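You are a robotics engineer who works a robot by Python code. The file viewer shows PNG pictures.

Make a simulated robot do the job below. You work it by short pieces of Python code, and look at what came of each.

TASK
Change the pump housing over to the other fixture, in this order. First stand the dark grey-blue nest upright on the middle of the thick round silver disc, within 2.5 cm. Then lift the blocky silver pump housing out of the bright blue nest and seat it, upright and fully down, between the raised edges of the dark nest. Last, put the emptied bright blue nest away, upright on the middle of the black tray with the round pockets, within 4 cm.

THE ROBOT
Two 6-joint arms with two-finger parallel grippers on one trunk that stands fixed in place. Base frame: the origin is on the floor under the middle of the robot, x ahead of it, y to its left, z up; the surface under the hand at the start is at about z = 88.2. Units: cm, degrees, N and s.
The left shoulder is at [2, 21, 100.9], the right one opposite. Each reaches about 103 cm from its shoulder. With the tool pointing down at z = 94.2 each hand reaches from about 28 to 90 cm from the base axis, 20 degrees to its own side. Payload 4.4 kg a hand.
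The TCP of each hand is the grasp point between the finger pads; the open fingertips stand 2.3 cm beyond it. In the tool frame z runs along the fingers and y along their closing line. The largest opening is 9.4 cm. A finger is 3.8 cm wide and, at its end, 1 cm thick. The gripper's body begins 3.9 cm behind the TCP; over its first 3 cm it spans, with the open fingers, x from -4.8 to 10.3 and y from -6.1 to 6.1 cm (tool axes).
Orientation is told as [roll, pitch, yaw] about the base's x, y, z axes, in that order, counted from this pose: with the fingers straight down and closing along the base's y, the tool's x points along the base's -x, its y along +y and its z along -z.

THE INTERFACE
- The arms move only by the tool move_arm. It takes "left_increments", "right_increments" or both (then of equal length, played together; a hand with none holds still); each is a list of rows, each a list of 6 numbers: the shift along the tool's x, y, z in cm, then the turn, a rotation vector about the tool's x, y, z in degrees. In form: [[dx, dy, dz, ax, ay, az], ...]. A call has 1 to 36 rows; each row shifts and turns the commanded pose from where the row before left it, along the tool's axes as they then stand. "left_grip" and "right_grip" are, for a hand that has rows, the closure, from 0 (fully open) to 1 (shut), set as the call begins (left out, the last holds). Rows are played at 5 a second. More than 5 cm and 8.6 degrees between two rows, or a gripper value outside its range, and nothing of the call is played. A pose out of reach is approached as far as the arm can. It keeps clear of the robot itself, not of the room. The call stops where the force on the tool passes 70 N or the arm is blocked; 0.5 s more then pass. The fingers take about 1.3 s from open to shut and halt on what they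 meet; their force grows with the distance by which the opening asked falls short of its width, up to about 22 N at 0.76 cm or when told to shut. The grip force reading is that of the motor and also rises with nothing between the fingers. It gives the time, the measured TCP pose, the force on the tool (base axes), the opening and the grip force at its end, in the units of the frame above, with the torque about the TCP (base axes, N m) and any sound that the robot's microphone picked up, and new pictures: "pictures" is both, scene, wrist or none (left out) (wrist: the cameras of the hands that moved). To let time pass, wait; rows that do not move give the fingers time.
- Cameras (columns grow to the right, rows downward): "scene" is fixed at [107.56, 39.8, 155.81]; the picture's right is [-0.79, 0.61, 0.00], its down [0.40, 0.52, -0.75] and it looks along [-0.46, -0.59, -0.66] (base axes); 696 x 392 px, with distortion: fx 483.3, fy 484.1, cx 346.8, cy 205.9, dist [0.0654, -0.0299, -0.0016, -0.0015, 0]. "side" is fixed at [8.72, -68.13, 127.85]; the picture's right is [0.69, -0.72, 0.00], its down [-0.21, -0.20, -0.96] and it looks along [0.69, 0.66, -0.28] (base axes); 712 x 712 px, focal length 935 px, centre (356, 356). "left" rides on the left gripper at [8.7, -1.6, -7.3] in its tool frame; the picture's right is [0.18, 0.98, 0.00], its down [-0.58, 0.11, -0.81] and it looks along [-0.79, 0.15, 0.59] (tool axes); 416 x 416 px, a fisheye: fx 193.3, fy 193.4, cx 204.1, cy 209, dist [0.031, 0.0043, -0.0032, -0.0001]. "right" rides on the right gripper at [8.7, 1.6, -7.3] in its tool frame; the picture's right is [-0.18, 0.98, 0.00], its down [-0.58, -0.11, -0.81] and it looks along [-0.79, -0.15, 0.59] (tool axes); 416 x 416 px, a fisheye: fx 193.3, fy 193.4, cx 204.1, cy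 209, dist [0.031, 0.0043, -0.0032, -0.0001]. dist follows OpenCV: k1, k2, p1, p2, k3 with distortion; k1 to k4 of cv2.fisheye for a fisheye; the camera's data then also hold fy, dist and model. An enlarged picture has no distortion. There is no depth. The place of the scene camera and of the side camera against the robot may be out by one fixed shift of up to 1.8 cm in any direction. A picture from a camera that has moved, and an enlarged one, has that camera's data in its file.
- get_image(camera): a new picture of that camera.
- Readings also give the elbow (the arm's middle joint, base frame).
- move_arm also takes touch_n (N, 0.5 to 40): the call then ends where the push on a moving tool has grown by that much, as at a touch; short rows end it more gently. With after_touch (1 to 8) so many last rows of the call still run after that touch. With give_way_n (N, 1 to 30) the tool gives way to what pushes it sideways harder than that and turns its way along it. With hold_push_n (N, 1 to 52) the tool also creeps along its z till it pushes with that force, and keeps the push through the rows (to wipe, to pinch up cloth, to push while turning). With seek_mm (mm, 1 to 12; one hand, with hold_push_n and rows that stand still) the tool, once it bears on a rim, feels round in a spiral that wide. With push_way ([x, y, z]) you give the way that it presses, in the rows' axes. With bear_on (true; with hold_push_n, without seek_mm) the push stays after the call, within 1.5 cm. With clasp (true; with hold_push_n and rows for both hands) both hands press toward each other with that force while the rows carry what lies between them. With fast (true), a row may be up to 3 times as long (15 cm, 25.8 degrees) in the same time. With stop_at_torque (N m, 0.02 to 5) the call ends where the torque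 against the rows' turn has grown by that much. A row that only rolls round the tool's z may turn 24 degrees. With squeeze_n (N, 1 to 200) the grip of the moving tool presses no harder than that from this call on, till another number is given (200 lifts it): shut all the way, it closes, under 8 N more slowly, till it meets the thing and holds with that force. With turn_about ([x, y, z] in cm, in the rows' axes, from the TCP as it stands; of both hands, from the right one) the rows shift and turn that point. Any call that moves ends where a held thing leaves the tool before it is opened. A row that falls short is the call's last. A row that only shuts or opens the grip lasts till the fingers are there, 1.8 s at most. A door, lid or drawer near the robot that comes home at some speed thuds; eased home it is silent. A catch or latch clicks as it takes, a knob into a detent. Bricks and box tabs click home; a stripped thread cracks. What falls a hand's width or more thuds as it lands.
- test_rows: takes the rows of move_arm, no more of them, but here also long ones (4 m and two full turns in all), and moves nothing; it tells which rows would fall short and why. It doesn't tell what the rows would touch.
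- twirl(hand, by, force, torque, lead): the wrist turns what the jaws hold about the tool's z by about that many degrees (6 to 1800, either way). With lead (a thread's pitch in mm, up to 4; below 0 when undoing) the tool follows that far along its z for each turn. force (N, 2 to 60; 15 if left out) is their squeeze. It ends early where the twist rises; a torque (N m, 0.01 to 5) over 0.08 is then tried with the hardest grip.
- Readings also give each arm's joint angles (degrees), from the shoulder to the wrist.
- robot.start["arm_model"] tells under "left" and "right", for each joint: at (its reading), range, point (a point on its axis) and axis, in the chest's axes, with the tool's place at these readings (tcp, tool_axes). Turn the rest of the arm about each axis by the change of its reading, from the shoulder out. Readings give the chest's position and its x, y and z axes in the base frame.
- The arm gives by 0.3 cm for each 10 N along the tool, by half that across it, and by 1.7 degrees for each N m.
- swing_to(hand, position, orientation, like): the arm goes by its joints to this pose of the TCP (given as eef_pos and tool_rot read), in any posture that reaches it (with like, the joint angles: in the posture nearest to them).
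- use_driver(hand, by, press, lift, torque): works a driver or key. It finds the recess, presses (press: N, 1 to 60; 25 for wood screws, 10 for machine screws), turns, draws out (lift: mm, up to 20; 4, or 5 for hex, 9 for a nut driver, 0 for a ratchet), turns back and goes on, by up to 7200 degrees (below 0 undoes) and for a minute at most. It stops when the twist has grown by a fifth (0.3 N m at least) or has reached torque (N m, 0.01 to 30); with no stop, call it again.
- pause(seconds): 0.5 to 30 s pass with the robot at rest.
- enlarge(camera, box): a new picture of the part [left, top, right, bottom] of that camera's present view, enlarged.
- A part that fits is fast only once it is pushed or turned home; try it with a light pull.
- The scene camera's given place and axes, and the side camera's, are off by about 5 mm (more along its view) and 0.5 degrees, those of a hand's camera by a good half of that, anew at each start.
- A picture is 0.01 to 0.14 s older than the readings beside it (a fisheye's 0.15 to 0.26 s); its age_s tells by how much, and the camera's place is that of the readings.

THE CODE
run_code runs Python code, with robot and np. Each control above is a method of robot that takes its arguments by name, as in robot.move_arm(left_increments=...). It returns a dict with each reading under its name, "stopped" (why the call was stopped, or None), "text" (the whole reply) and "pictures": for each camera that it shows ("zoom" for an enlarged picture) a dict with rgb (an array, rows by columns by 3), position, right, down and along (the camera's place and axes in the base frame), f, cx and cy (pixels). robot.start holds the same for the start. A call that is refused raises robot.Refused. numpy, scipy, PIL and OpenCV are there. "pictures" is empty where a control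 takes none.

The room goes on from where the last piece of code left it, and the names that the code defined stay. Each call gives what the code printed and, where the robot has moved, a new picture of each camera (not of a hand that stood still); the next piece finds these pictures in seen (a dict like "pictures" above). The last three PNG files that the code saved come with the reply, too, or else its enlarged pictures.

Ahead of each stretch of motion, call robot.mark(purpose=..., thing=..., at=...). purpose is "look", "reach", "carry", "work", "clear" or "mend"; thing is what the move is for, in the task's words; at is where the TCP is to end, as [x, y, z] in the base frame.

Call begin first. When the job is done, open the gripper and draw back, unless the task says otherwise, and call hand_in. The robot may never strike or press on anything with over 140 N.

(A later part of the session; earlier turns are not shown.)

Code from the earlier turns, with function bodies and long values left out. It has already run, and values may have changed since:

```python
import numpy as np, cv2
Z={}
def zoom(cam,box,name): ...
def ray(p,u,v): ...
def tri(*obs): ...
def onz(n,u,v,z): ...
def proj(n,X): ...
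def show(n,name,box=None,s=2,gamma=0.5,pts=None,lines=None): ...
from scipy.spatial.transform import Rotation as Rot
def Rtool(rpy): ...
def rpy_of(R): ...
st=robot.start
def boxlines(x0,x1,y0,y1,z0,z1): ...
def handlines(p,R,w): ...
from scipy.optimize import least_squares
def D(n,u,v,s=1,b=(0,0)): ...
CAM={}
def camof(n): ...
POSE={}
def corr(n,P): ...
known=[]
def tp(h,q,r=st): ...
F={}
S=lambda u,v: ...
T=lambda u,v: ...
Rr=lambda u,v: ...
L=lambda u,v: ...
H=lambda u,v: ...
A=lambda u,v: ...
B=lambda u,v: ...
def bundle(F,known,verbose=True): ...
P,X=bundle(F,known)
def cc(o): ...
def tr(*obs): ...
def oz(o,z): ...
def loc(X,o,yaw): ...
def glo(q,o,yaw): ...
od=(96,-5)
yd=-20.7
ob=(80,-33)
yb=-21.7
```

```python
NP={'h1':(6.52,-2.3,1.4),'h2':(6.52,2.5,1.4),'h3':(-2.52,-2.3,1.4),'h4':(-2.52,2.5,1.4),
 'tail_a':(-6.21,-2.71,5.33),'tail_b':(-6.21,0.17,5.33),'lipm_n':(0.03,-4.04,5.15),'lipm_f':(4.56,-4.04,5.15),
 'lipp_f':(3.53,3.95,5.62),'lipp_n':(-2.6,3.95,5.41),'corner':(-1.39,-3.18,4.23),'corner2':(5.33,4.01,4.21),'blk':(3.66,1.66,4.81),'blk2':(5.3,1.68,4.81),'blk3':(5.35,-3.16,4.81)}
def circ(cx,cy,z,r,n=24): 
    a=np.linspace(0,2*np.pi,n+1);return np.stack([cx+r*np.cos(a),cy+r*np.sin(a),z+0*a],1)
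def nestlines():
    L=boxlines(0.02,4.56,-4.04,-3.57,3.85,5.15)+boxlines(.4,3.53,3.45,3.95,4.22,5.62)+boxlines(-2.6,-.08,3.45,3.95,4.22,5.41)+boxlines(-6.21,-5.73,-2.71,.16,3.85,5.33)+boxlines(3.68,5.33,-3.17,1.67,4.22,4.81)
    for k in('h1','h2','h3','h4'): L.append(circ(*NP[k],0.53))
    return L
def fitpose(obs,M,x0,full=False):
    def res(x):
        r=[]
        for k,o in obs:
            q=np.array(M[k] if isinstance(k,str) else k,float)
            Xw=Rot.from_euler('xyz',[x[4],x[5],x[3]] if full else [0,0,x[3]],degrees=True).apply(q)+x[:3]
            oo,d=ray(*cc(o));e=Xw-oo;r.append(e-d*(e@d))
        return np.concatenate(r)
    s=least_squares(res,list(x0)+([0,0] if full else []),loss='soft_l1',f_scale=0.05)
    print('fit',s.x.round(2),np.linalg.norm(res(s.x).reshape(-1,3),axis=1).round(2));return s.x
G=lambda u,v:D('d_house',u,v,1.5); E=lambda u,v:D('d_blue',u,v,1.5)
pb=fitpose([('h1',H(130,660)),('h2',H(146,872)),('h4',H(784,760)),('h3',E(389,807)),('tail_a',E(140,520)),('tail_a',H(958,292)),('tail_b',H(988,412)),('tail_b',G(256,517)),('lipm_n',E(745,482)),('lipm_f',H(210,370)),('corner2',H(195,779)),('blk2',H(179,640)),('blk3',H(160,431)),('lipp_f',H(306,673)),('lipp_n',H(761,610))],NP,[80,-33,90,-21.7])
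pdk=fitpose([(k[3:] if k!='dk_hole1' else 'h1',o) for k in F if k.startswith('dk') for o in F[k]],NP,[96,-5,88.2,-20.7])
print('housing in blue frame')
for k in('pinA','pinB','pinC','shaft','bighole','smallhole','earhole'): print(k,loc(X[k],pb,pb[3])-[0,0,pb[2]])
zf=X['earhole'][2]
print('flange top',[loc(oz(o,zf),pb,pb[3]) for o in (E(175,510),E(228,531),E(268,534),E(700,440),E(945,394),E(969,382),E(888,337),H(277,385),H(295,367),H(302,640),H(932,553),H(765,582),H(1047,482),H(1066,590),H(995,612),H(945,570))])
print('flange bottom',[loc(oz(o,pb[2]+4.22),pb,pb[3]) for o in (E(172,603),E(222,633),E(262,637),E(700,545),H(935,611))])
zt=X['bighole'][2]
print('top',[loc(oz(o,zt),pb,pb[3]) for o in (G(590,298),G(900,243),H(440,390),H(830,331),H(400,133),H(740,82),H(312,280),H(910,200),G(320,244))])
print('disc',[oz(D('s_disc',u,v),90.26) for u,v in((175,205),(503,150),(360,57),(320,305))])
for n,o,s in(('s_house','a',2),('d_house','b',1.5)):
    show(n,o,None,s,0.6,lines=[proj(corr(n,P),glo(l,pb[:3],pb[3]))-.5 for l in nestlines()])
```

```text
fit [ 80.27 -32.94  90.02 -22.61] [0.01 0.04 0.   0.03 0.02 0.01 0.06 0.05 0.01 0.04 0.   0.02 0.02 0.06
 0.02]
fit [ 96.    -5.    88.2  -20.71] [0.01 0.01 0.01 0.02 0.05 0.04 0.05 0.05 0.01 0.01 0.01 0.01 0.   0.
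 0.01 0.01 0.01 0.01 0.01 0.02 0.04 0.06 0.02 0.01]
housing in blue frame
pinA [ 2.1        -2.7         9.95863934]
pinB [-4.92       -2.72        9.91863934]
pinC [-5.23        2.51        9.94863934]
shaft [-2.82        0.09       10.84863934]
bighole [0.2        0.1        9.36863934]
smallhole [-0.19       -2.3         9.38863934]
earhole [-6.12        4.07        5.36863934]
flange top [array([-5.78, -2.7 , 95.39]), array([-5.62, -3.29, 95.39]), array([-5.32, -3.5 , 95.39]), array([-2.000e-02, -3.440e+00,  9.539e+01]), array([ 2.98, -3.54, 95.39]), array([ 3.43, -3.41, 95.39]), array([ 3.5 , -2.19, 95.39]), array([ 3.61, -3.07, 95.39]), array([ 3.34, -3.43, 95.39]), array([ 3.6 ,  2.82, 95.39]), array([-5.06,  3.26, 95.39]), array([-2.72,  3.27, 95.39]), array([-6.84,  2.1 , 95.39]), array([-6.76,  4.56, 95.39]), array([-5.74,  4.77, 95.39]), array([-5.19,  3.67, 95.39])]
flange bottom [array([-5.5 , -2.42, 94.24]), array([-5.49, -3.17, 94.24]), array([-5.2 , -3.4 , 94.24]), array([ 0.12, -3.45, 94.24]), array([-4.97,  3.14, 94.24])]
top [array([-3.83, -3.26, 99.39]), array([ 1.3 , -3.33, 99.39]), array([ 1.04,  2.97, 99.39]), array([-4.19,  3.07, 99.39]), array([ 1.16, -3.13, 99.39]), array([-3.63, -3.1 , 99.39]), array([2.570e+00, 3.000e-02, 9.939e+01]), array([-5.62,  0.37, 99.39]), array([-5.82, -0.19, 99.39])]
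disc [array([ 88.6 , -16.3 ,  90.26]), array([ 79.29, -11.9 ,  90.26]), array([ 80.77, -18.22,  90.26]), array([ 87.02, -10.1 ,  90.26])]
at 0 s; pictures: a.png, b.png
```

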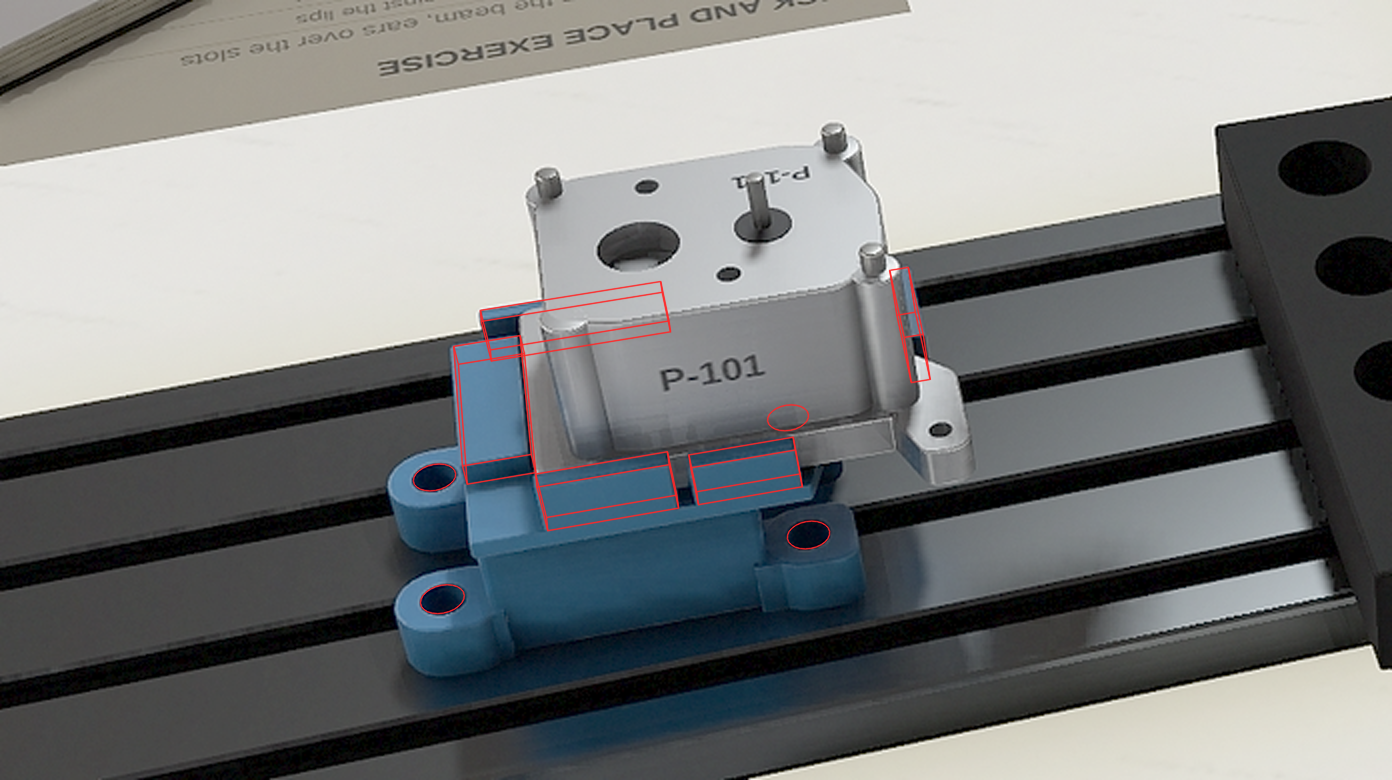

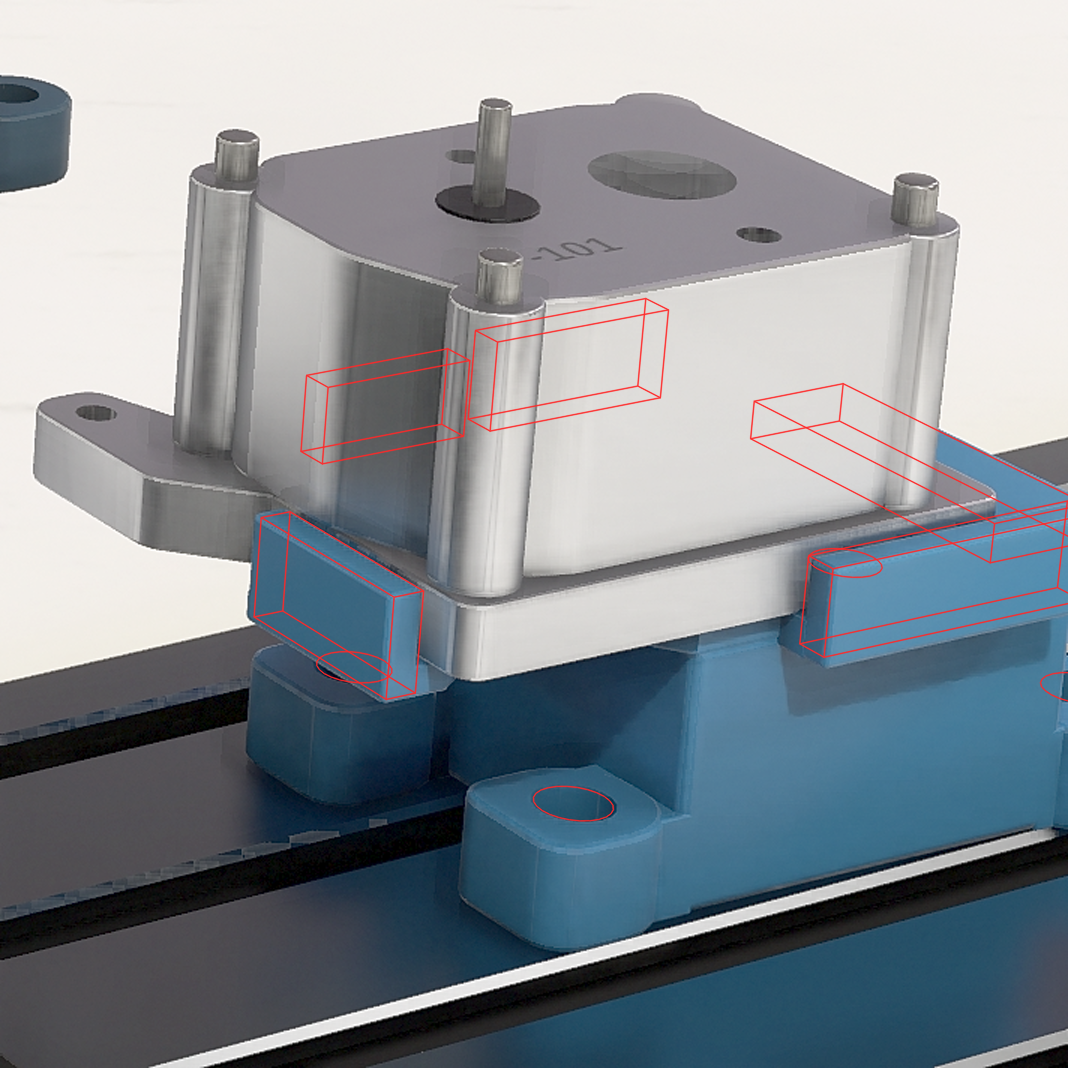

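```python
AM=st['arm_model'];chest=np.array(st['chest position'])
def fk(h,q):
    m=AM[h];R=np.eye(3);t=np.zeros(3);pts=[]
    for i in range(7):
        pt=np.array(m['point'][i]);pts.append(R@pt+t+chest)
        ax=np.array(m['axis'][i])
        if np.linalg.norm(ax)<.5: continue
        Ri=Rot.from_rotvec(ax/np.linalg.norm(ax)*np.radians(q[i]-m['at'][i])).as_matrix()
        t=t+R@(pt-Ri@pt);R=R@Ri
    return R@np.array(m['tcp'])+t+chest,R@np.array(m['tool_axes']).T,np.array(pts)
def ik(h,p,R,q0):
    idx=[0,1,3,4,5,6];rg=np.array(AM[h]['range'])[idx]
    def full(x): q=np.zeros(7);q[idx]=x;return q
    def res(x):
        a,b,_=fk(h,full(x));return np.r_[a-p,Rot.from_matrix(b@R.T).as_rotvec()*30]
    s=least_squares(res,np.clip(np.array(q0,float)[idx],rg[:,0]+.01,rg[:,1]-.01),bounds=(rg[:,0],rg[:,1]))
    return full(s.x),np.linalg.norm(s.fun)
def Rg(yaw,tilt): return Rtool([0,-tilt,yaw])
print(Rg(0,45)[:,2])
for h in('right','left'):
  for lx in(-0.5,0,0.5):
    for t in(44,47,50,53,56):
        p=glo([lx,0,5.3],pdk[:3],pdk[3]);q,e=ik(h,p,Rg(pdk[3],t),st[h+'_joint angles'])
        print(h,lx,t,q.round(0),round(e,2),fk(h,q)[2][[3,5]].round(1).tolist())
zoom('scene',[370,240,640,392],'s_pan');show('s_pan','a',None,2,.5)
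zoom('side',[50,240,300,490],'d_pan');show('d_pan','b',None,1.5,.5)
```

```text
[ 0.70710678  0.         -0.70710678]
right -0.5 44 [-17.  79.   0.  36. -63.  46.  69.] 0.0 [[46.8, -10.1, 109.7], [84.0, -0.5, 106.2]]
right -0.5 47 [-16.  77.   0.  42. -71.  43.  77.] 0.0 [[46.7, -11.0, 111.1], [83.4, -0.2, 105.6]]
right -0.5 50 [-16.  76.   0.  47. -79.  41.  84.] 0.0 [[46.7, -11.8, 111.9], [82.8, -0.0, 104.9]]
right -0.5 53 [-15.  75.   0.  50. -86.  41.  91.] 0.0 [[46.7, -12.5, 112.4], [82.3, 0.2, 104.2]]
right -0.5 56 [-14.  75.   0.  52. -94.  40.  97.] 0.0 [[46.8, -13.1, 112.7], [81.8, 0.4, 103.4]]
right 0 44 [-17.  82.   0.  31. -61.  48.  65.] 0.0 [[46.9, -9.4, 107.9], [84.5, -0.6, 106.2]]
right 0 47 [-16.  79.   0.  39. -69.  44.  74.] 0.0 [[46.9, -10.6, 110.0], [83.9, -0.4, 105.6]]
right 0 50 [-16.  77.   0.  44. -77.  42.  82.] 0.0 [[46.9, -11.5, 111.0], [83.3, -0.2, 104.9]]
right 0 53 [-15.  76.   0.  47. -85.  41.  89.] 0.0 [[46.9, -12.3, 111.6], [82.8, 0.0, 104.2]]
right 0 56 [-14.  76.   0.  50. -92.  40.  96.] 0.0 [[46.9, -12.9, 112.0], [82.3, 0.2, 103.4]]
right 0.5 44 [-17.  86.   0.  21. -57.  50.  59.] 0.12 [[47.0, -8.1, 104.8], [84.8, -0.9, 106.2]]
right 0.5 47 [-16.  81.   0.  34. -67.  45.  70.] 0.0 [[47.0, -10.0, 108.5], [84.4, -0.6, 105.6]]
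right 0.5 50 [-16.  79.   0.  40. -75.  42.  79.] 0.0 [[47.0, -11.1, 110.0], [83.8, -0.4, 104.9]]
right 0.5 53 [-15.  77.   0.  45. -83.  41.  87.] 0.0 [[47.0, -11.9, 110.8], [83.2, -0.2, 104.2]]
right 0.5 56 [-14.  77.   0.  48. -91.  40.  94.] 0.0 [[47.0, -12.6, 111.2], [82.7, 0.0, 103.4]]
left -0.5 44 [-19.  86.   0.  16. -21.  41.   2.] 0.07 [[46.3, 5.9, 105.2], [84.0, -0.5, 106.2]]
left -0.5 47 [-19.  80.   0.  31. -26.  30.   8.] 0.0 [[46.2, 7.8, 109.7], [83.4, -0.2, 105.6]]
left -0.5 50 [-19.  78.   0.  38. -31.  22.  14.] 0.0 [[46.1, 8.8, 111.5], [82.8, -0.0, 104.9]]
left -0.5 53 [-18.  76.   0.  45. -42.  15.  24.] 0.0 [[46.1, 9.9, 112.7], [82.3, 0.2, 104.1]]
left -0.5 56 [-16.  74.   0.  53. -73.   8.  54.] 0.0 [[46.4, 12.3, 113.4], [81.8, 0.4, 103.4]]
left 0 44 [-19.  86.   0.  16. -21.  41.   3.] 0.52 [[46.3, 5.8, 105.2], [83.9, -0.5, 106.1]]
left 0 47 [-19.  84.   0.  22. -23.  34.   5.] 0.0 [[46.4, 6.7, 107.0], [83.9, -0.4, 105.6]]
left 0 50 [-19.  80.   0.  33. -28.  25.  11.] 0.0 [[46.3, 8.1, 109.9], [83.3, -0.2, 104.9]]
left 0 53 [-18.  78.   0.  40. -36.  18.  19.] 0.0 [[46.2, 9.2, 111.5], [82.8, -0.0, 104.1]]
left 0 56 [-17.  76.   0.  48. -57.  10.  39.] 0.0 [[46.4, 10.9, 112.6], [82.3, 0.2, 103.4]]
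left 0.5 44 [-19.  86.   0.  16. -21.  40.   3.] 0.97 [[46.3, 5.8, 105.1], [83.9, -0.6, 106.0]]
left 0.5 47 [-19.  87.   0.  16. -21.  37.   3.] 0.35 [[46.3, 5.8, 104.8], [84.0, -0.5, 105.5]]
left 0.5 50 [-19.  83.   0.  26. -25.  29.   7.] 0.0 [[46.4, 7.2, 107.8], [83.8, -0.4, 104.9]]
left 0.5 53 [-19.  80.   0.  35. -32.  20.  14.] 0.0 [[46.3, 8.4, 110.0], [83.2, -0.2, 104.1]]
left 0.5 56 [-18.  77.   0.  43. -45.  13.  28.] 0.0 [[46.4, 9.7, 111.4], [82.7, 0.0, 103.4]]
s_pan {'position': array([107.56,  39.8 , 155.81]), 'right': array([-0.7909,  0.6119,  0.    ]), 'down': array([ 0.4047,  0.5231, -0.7501]), 'along': array([-0.459 , -0.5932, -0.6614]), 'f': 1248.3, 'cx': -54.4, 'cy': -87.1, 'age_s': 0.04, 'rgb': (390, 696, 3)}
d_pan {'position': array([  8.72, -68.13, 127.85]), 'right': array([ 0.6896, -0.7242,  0.    ]), 'down': array([-0.2057, -0.1959, -0.9588]), 'along': array([ 0.6944,  0.6611, -0.2841]), 'f': 2662.4, 'cx': 871.5, 'cy': 330.4, 'age_s': 0.031, 'rgb': (712, 712, 3)}
at 0 s; pictures: a.png, d_pan.png, b.png
```

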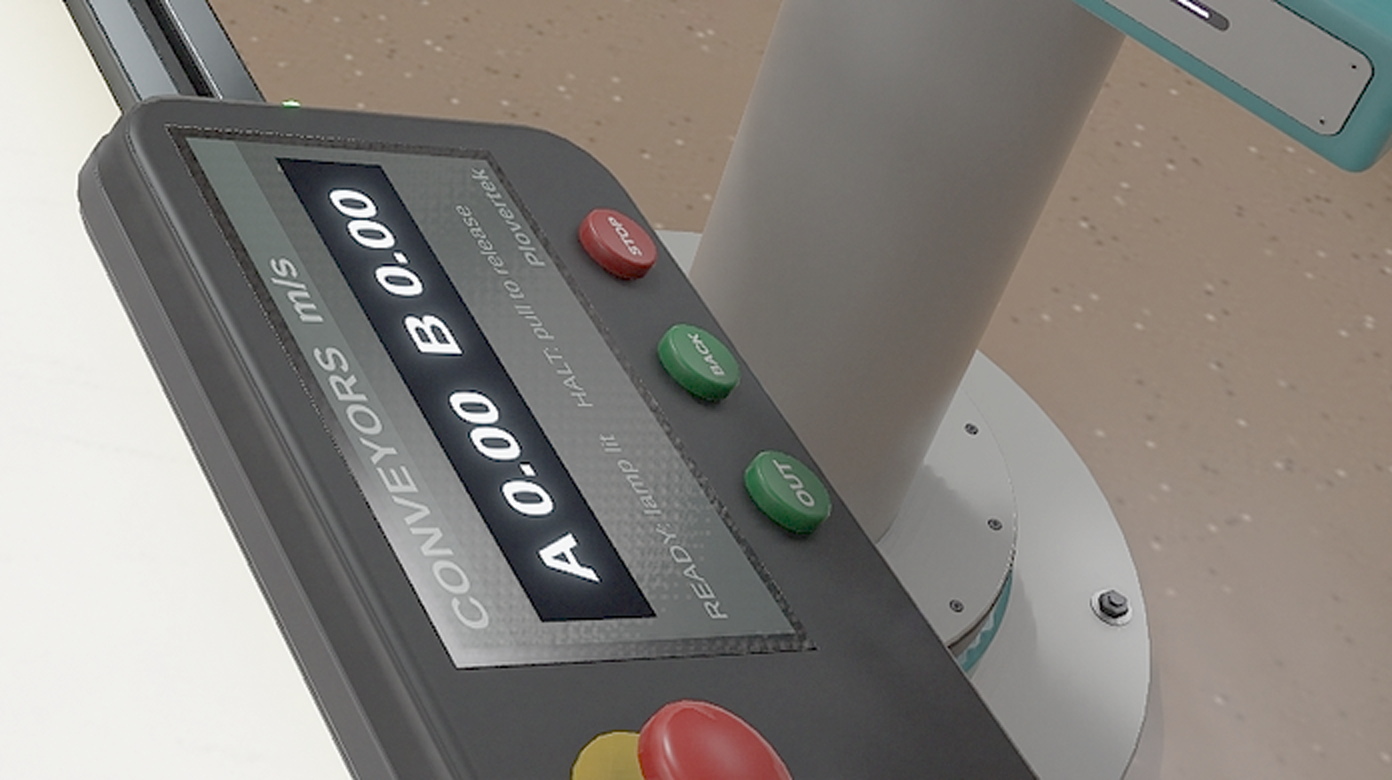

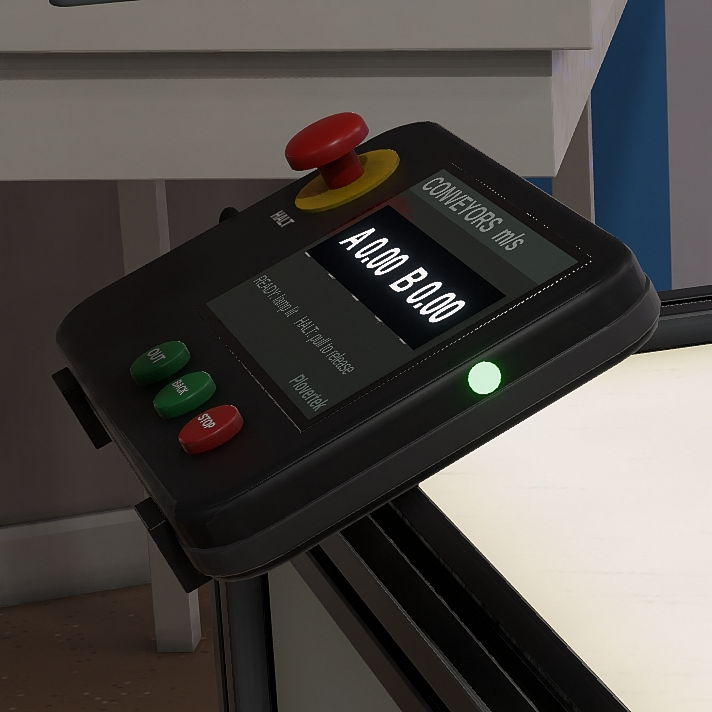

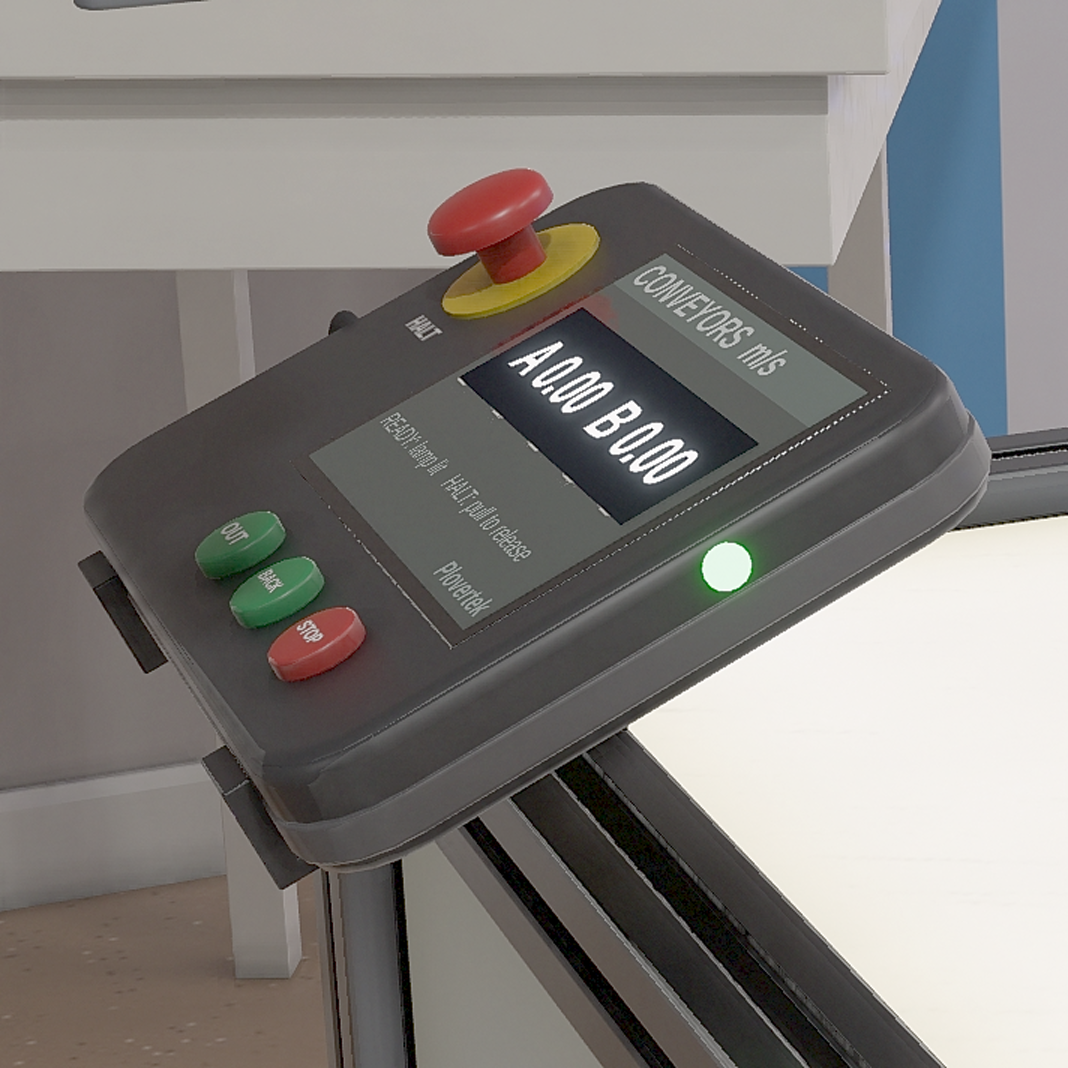

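```python
for a,b in [((166,127),(888,386)),((494,153),(452,647)),((815,650),(297,466)),((455,668),(675,245)),((291,103),(727,566)),((100,150),(975,415)),((145,100),(950,380)),((560,135),(275,765))]:
    print(tr(D('s_pan',*a,2),D('d_pan',*b,1.5)))
for lx,t in((0,47),(0.3,48),(0.3,50)):
    p=glo([lx,0,5.3],pdk[:3],pdk[3]);R=Rg(pdk[3],t);q,e=ik('right',p,R,st['right_joint angles']);print(q.round(1));print(fk('right',q)[2].round(1))
# view of the arm's thickness
zoom('scene',[440,0,696,260],'s_arm');show('s_arm','a',None,2,.5)
# camera body in tool frame
p=np.array(st['right_eef_pos']);R=Rtool(st['right_tool_rot'])
for uv in[(188,320),(53,215),(135,100),(190,103),(283,200)]:
    o,d=ray(*cc(D('d_rg',*uv,1.5)));o=R.T@(o-p);d=R.T@d
    print([ (o+d*(y-o[1])/d[1]).round(1).tolist() for y in(0.2,1.4,2.6)])
```

```text
(array([ 70.62,   6.72, 101.39]), [0.04, 0.04])
(array([59.93, 10.69, 96.27]), [0.05, 0.05])
(array([66.26, 27.34, 96.14]), [0.05, 0.05])
(array([ 76.85,  23.42, 101.27]), [0.03, 0.03])
(array([64.86,  6.32, 98.13]), [0.12, 0.12])
(array([ 72.28,   5.58, 100.52]), [0.11, 0.11])
(array([ 70.99,   5.5 , 101.72]), [0.43, 0.43])
(array([55.51, 10.76, 94.27]), [0.49, 0.49])
[-16.1  78.8   0.   38.7 -69.1  43.9  73.8]
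[[  2.  -14.9  84. ]
 [  2.  -21.1 100.8]
 [ 15.3 -18.4 104.7]
 [ 46.9 -10.6 110. ]
 [ 58.8  -6.7 109.4]
 [ 83.9  -0.4 105.6]
 [ 88.7  -2.2 100.8]]
[-15.9  79.2   0.   38.3 -70.5  43.5  74.6]
[[  2.  -14.9  84. ]
 [  2.  -21.1 100.8]
 [ 15.3 -18.4 104.6]
 [ 47.  -10.7 109.7]
 [ 58.9  -6.8 109.1]
 [ 84.   -0.5 105.3]
 [ 88.8  -2.3 100.7]]
[-15.5  78.    0.   41.9 -76.   42.   80. ]
[[  2.  -14.9  84. ]
 [  2.  -21.1 100.8]
 [ 15.3 -18.6 104.8]
 [ 46.9 -11.3 110.4]
 [ 58.8  -7.4 109.3]
 [ 83.6  -0.3 104.9]
 [ 88.6  -2.2 100.4]]
s_arm {'position': array([107.56,  39.8 , 155.81]), 'right': array([-0.7909,  0.6119,  0.    ]), 'down': array([ 0.4047,  0.5231, -0.7501]), 'along': array([-0.459 , -0.5932, -0.6614]), 'f': 733.6, 'cx': 145.4, 'cy': 307.6, 'age_s': 0.04, 'rgb': (390, 696, 3)}
[[10.5, 0.2, -6.6], [9.5, 1.4, -6.6], [8.5, 2.6, -6.6]]
[[13.0, 0.2, -8.1], [12.1, 1.4, -8.1], [11.2, 2.6, -8.1]]
[[11.6, 0.2, -9.7], [10.6, 1.4, -9.7], [9.7, 2.6, -9.8]]
[[10.6, 0.2, -9.7], [9.6, 1.4, -9.7], [8.6, 2.6, -9.8]]
[[8.7, 0.2, -8.3], [7.7, 1.4, -8.3], [6.7, 2.6, -8.4]]
at 0 s; pictures: s_arm.png, a.png
```

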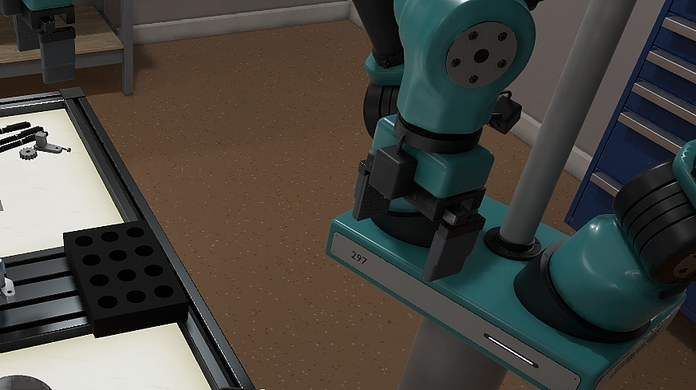

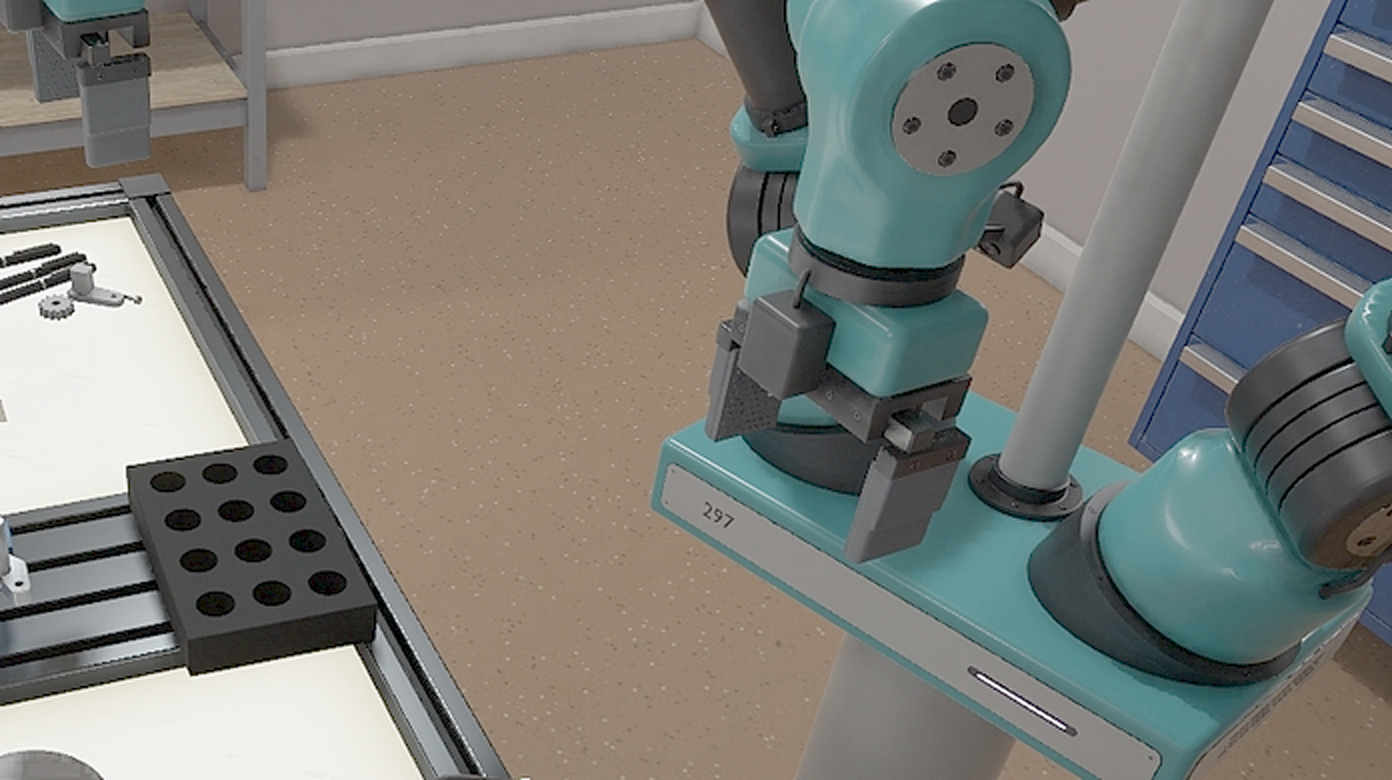

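```python
from scipy.spatial.transform import Slerp
last=st
def pose(r=None,h='right'):
    r=r or last
    return np.array(r[h+'_eef_pos'],float),Rtool(r[h+'_tool_rot'])
def bez(ctrl,s):
    c=[np.array(x,float) for x in ctrl]
    while len(c)>1: c=[(1-s)*a+s*b for a,b in zip(c[:-1],c[1:])]
    return c[0]
def path(p0,R0_,ctrl,R1,vmax=4.0,wmax=7.0,n=None,rs=(0,1),ramp=0.25):
    ctrl=[p0]+list(ctrl);ss=np.linspace(0,1,400);pts=np.array([bez(ctrl,s) for s in ss])
    L=np.r_[0,np.cumsum(np.linalg.norm(np.diff(pts,axis=0),axis=1))];tot=max(L[-1],1e-6)
    rv=Rot.from_matrix(R0_.T@R1).as_rotvec();ang=np.degrees(np.linalg.norm(rv))
    if n is None: n=max(2,int(np.ceil(max(tot/vmax,ang/wmax/(rs[1]-rs[0]))/(1-ramp))))
    tt=np.linspace(0,1,401);v=np.minimum(1,np.minimum(tt,1-tt)/ramp+0.08);u=np.cumsum(v);u=(u-u[0])/(u[-1]-u[0])
    out=[]
    for i in range(1,n+1):
        f=np.interp(i/n,tt,u);s=np.interp(f*tot,L,ss) if L[-1]>1e-6 else 1
        g=np.clip((f-rs[0])/(rs[1]-rs[0]),0,1)
        out.append((bez(ctrl,s),R0_@Rot.from_rotvec(rv*g).as_matrix()))
    return out
def rows(p,R,poses):
    o=[]
    for p1,R1 in poses:
        o.append([float(x) for x in np.r_[R.T@(p1-p),np.degrees(Rot.from_matrix(R.T@R1).as_rotvec())]]);p,R=p1,R1
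    return o
def report(r):
    print({k:r[k] for k in r if k.startswith('right') or k in('stopped','clock')})
def go(poses,**kw):
    global last
    p,R=pose();r=robot.move_arm(right_increments=rows(p,R,poses),**kw);last=r;print(r['text']);return r
def check(poses):
    q=last['right_joint angles']
    for p,R in poses:
        q,e=ik('right',p,R,q);pts=fk('right',q)[2]
        pc=np.array([71.7,5.2,101.5]);a,b=pts[4],pts[5];s=np.clip((pc-a)@(b-a)/((b-a)@(b-a)),0,1)
        print(p.round(1),q.round(0),round(e,2),'panel',np.linalg.norm(a+s*(b-a)-pc).round(1),'cam',(p+R@[11.6,1.5,-8.1]).round(1))
TD=48
p,R=pose()
Rd=Rg(pdk[3],TD)
pre=glo([-2.2,0,11.3],pdk[:3],pdk[3])
pl=path(p,R,[[78,-22,119],pre+[-4,-1.5,8],pre],Rd)
check(pl)
gp=glo([0.3,-0.04,5.3],pdk[:3],pdk[3])
print(robot.test_rows(right_increments=rows(p,R,pl+path(pre,Rd,[gp],Rd,vmax=2)))['text'])
```

```text
[ 62.  -37.3 120.1] [ -4.  23.   0.  79. -21.  79.  22.] 0.0 panel 56.7 cam [ 51.  -32.9 128. ]
[ 63.1 -36.2 120. ] [ -5.  24.   0.  79. -21.  78.  24.] 0.0 panel 55.6 cam [ 52.  -31.7 127.6]
[ 64.8 -34.6 119.7] [ -6.  25.   0.  78. -22.  76.  26.] 0.0 panel 53.9 cam [ 53.4 -29.9 126.9]
[ 67.  -32.3 119.3] [ -8.  27.   0.  77. -24.  73.  29.] 0.0 panel 51.5 cam [ 55.4 -27.5 125.9]
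[ 69.6 -29.7 118.7] [-10.  30.   0.  76. -26.  70.  32.] 0.0 panel 48.7 cam [ 57.6 -24.7 124.5]
[ 72.1 -27.  117.9] [-12.  32.   0.  75. -29.  67.  36.] 0.0 panel 45.8 cam [ 59.8 -21.9 122.9]
[ 74.5 -24.4 116.9] [-13.  35.   0.  73. -32.  64.  39.] 0.0 panel 42.8 cam [ 62.  -19.1 121.2]
[ 76.9 -21.8 115.8] [-15.  38.   0.  72. -35.  61.  43.] 0.0 panel 39.7 cam [ 64.2 -16.3 119.2]
[ 79.2 -19.2 114.5] [-16.  41.   0.  70. -39.  58.  47.] 0.0 panel 36.5 cam [ 66.4 -13.6 117.1]
[ 81.5 -16.7 113. ] [-17.  45.   0.  69. -43.  55.  51.] 0.0 panel 33.4 cam [ 68.6 -10.9 114.8]
[ 83.7 -14.2 111.4] [-18.  48.   0.  66. -47.  53.  56.] 0.0 panel 30.1 cam [ 70.8  -8.3 112.4]
[ 85.9 -11.8 109.6] [-18.  52.   0.  64. -52.  51.  61.] 0.0 panel 26.9 cam [ 73.   -5.7 109.7]
[ 88.   -9.5 107.6] [-19.  56.   0.  61. -56.  49.  65.] 0.0 panel 23.7 cam [ 75.2  -3.4 106.9]
[ 90.   -7.3 105.3] [-19.  61.   0.  57. -61.  47.  70.] 0.0 panel 20.5 cam [ 77.3  -1.2 103.8]
[ 91.7  -5.7 103.1] [-19.  65.   0.  54. -66.  46.  73.] 0.0 panel 17.6 cam [ 79.1   0.5 100.9]
[ 92.9  -4.8 101.4] [-19.  68.   0.  51. -69.  45.  76.] 0.0 panel 15.4 cam [80.4  1.5 98.6]
[ 93.6  -4.4 100.1] [-18.  70.   0.  50. -71.  45.  78.] 0.0 panel 14.0 cam [81.2  1.9 97. ]
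[93.9 -4.2 99.5] [-18.  71.   0.  49. -72.  45.  79.] 0.0 panel 13.3 cam [81.6  2.1 96.3]
every row is in reach
at 0 s; pictures: scene, side
```

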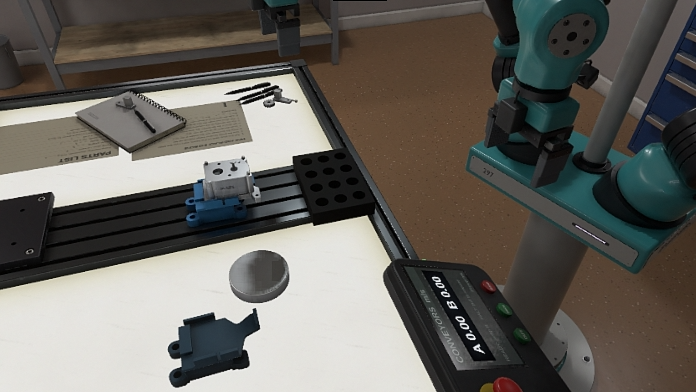

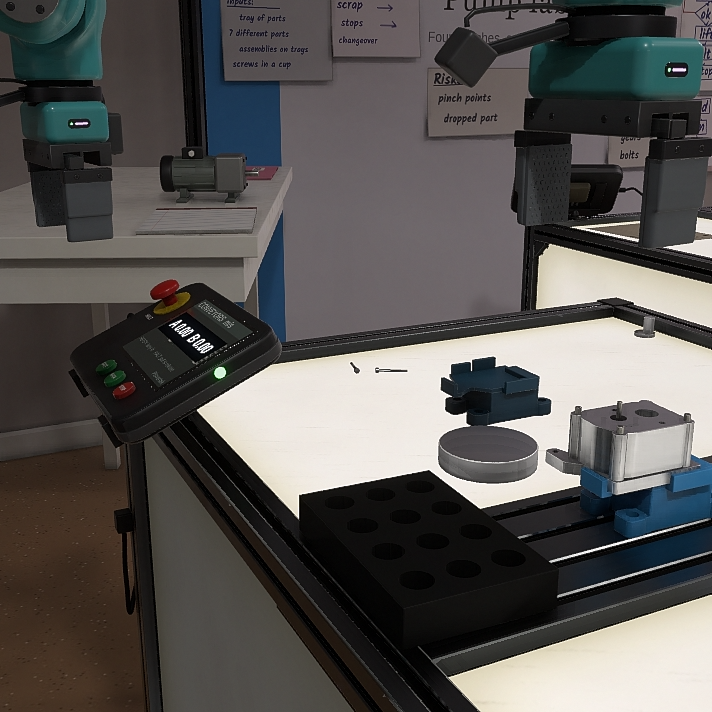

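```python
robot.mark(purpose='reach',thing='dark grey-blue nest',at=[float(x) for x in gp])
r=go(pl,right_grip=0)
cnt=[0]
def zm(cam,box,name):
    r_=robot.enlarge(camera=cam,box=[float(b) for b in box]);Z[name]=r_['pictures']['zoom'];CAM[name]=cam
    if cam in('left','right'): POSE[name]=pose(last,cam)
    return name
def around(cam,Xc,half,name):
    full=robot.get_image(camera=cam)['pictures'][cam];Z['tmp']=full;CAM['tmp']=cam
    if cam in('left','right'): POSE['tmp']=pose(last,cam)
    u,v=proj(corr('tmp',P),Xc)[0];h,w=full['rgb'].shape[:2];hx=half*w/h
    u=np.clip(u,hx,w-hx);v=np.clip(v,half,h-half)
    return zm(cam,[u-hx,v-half,u+hx,v+half],name)
def overlay(n,out,Ls,s=1.5,g=0.55,box=None):
    c=corr(n,P);show(n,out,box,s,g,lines=[proj(c,l)-.5 for l in Ls])
def nestW(x): return [glo(l,x[:3],x[3]) for l in nestlines()]
def fingers(r=None):
    r=r or last;p,R=pose(r);return handlines(p,R,r['right_gripper_width'])[:12]
around('scene',[95,-5,96],55,'s1');around('side',[95,-5,95],75,'d1');zm('right',[90,40,330,280],'r1')
overlay('s1','a',fingers()+nestW(pdk),2);overlay('d1','b',fingers()+nestW(pdk));overlay('r1','c',fingers()+nestW(pdk),2.5)
```

```text
clock: 4.0
left_eef_pos: [52.05, 10.33, 116.02]
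left_tool_rot: [0.0, -0.2, -14.3]
left_wrist_force: [-0.2, 0.0, 0.4]
left_wrist_torque: [0.0, 0.0, 0.02]
left_gripper_width: 9.43
left_grip_force: 0.0
left_joint angles: [-30.1, 19.7, 0.0, 104.2, -18.7, 67.5, 24.8]
left_elbow: [18.94, 26.34, 144.19]
right_eef_pos: [93.87, -4.14, 99.6]
right_tool_rot: [0.1, -47.9, -20.8]
right_wrist_force: [0.3, -0.6, -0.6]
right_wrist_torque: [0.02, -0.01, 0.01]
right_gripper_width: 9.4
right_grip_force: 0.1
right_joint angles: [-18.0, 70.4, 0.0, 49.9, -72.8, 44.3, 79.3]
right_elbow: [45.21, -11.73, 116.82]
right joints allow a turn about the tool's z of: [90.0, -250.0]
chest position: [0.04, -0.09, 100.81]
chest axes: [[1.0, 0.0, 0.0], [0.0, 1.0, 0.0], [0.0, 0.0, 1.0]]
at 4 s; pictures: scene, right, side, a.png, b.png, c.png
```

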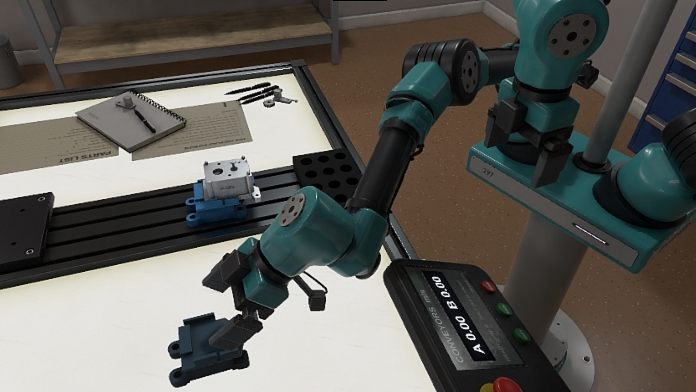

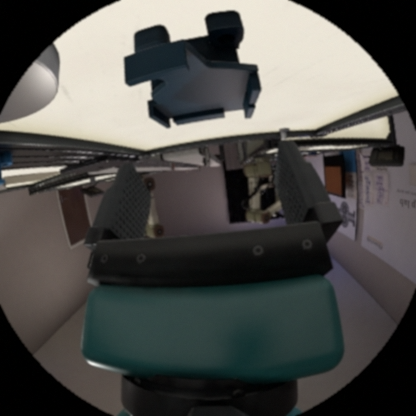

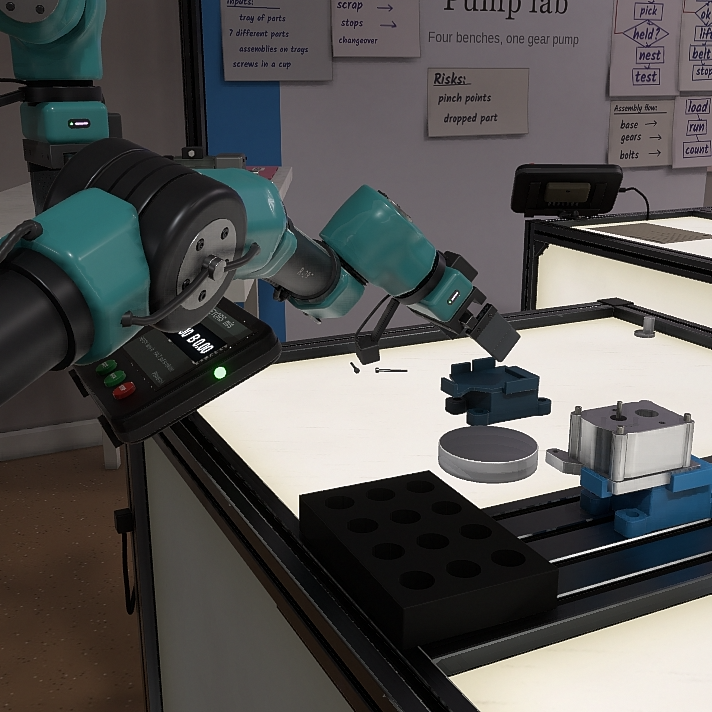

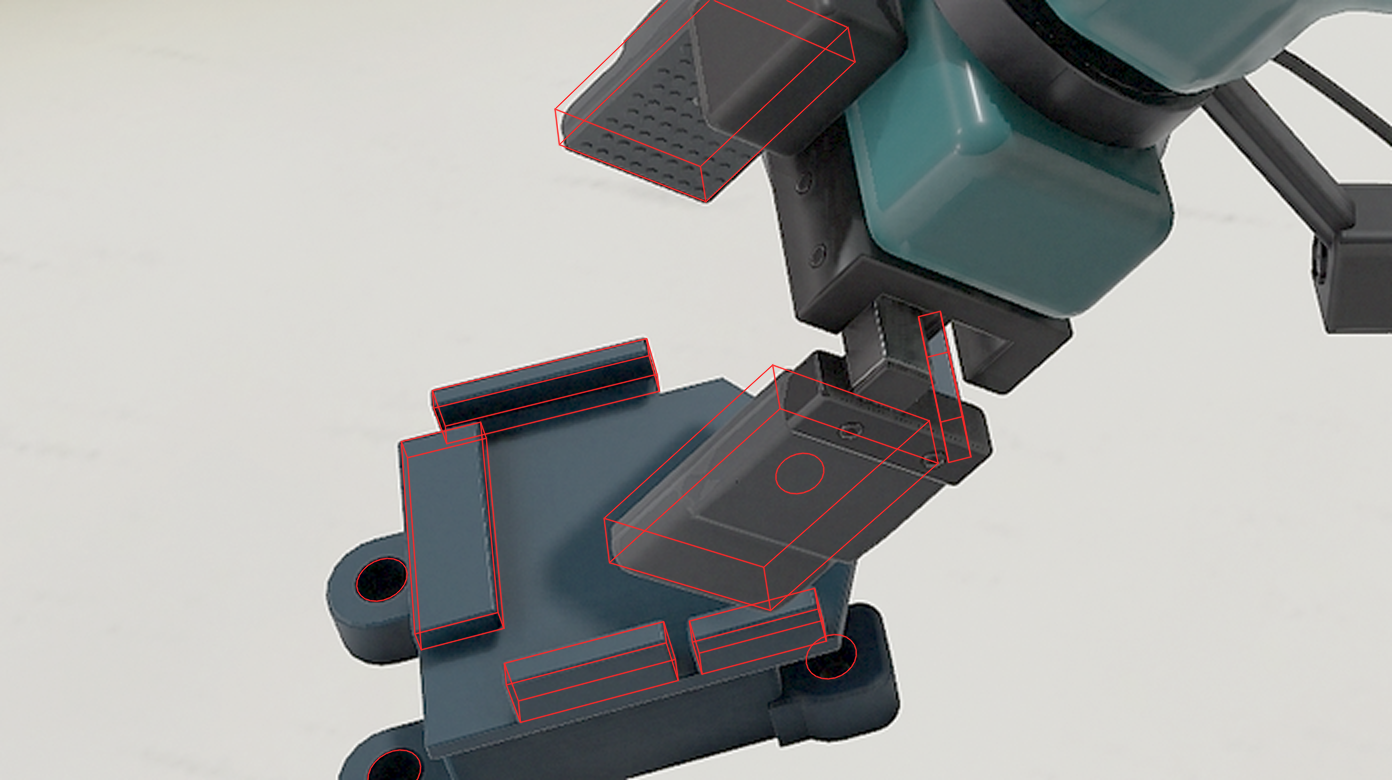

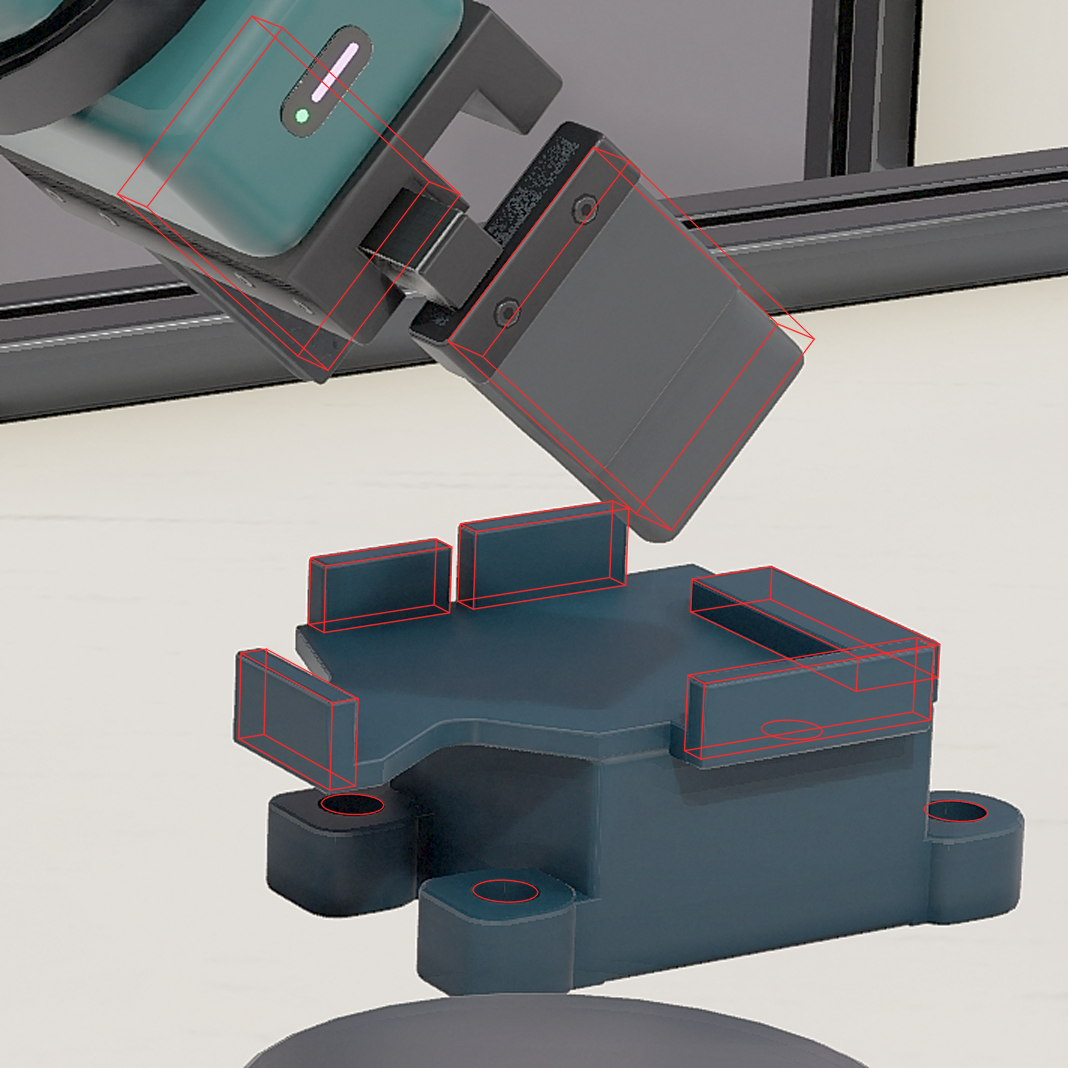

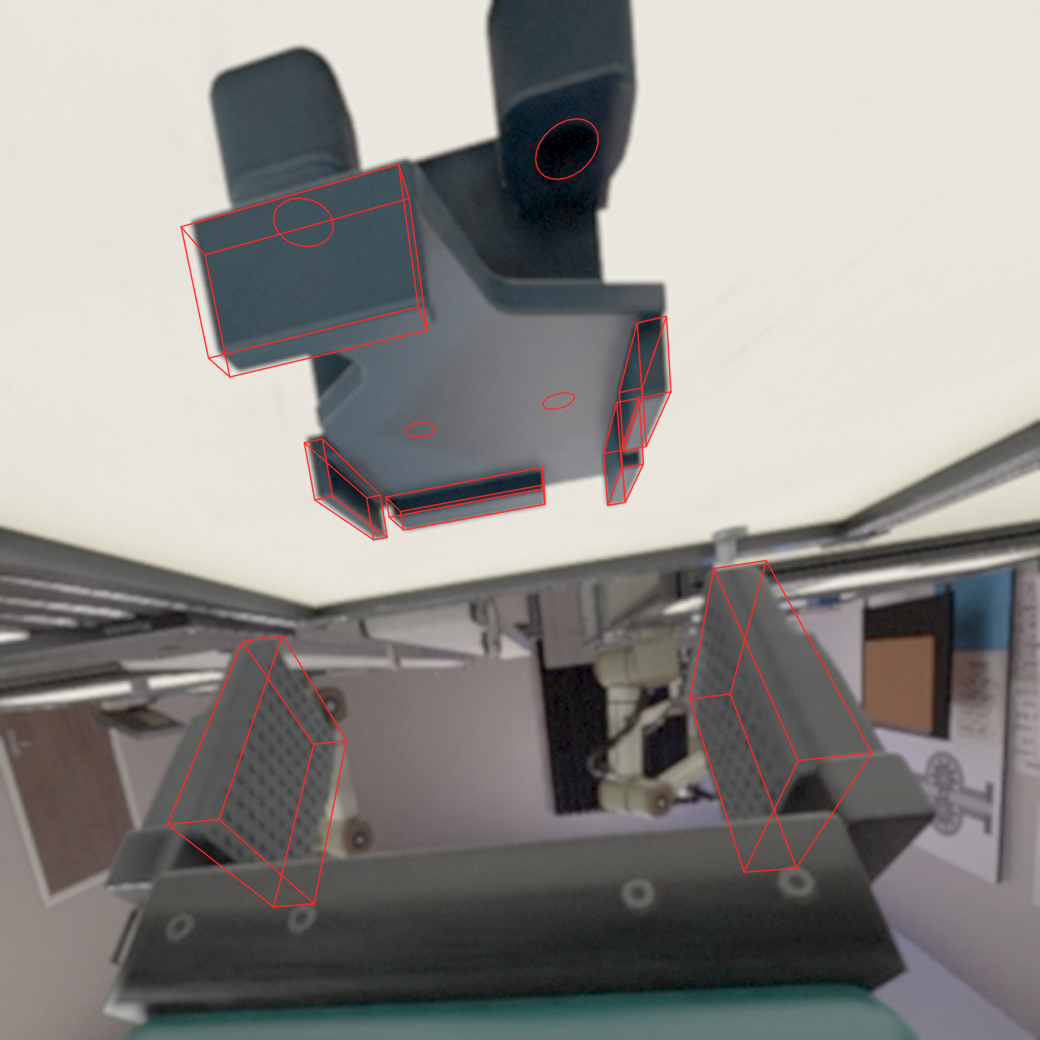

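```python
zm('scene',[260,130,470,320],'s2');zm('side',[230,170,430,370],'d2')
q=last['right_joint angles'];pts=fk('right',q)[2];print(pts.round(1))
pan=np.array([[55.5,10.8,94.3],[71,5.3,101.7],[72.3,5.4,100.5],[79,24,100.5]])
overlay('s2','a',[pts[3:],pan],2);overlay('d2','b',[pts[3:],pan])
```

```text
[[  2.  -14.9  84. ]
 [  2.  -21.1 100.8]
 [ 14.6 -18.8 106.6]
 [ 45.2 -11.9 116.7]
 [ 56.9  -7.5 115.7]
 [ 81.5   0.3 111.3]
 [ 86.4  -1.5 106.6]]
at 4 s; pictures: a.png, b.png
```

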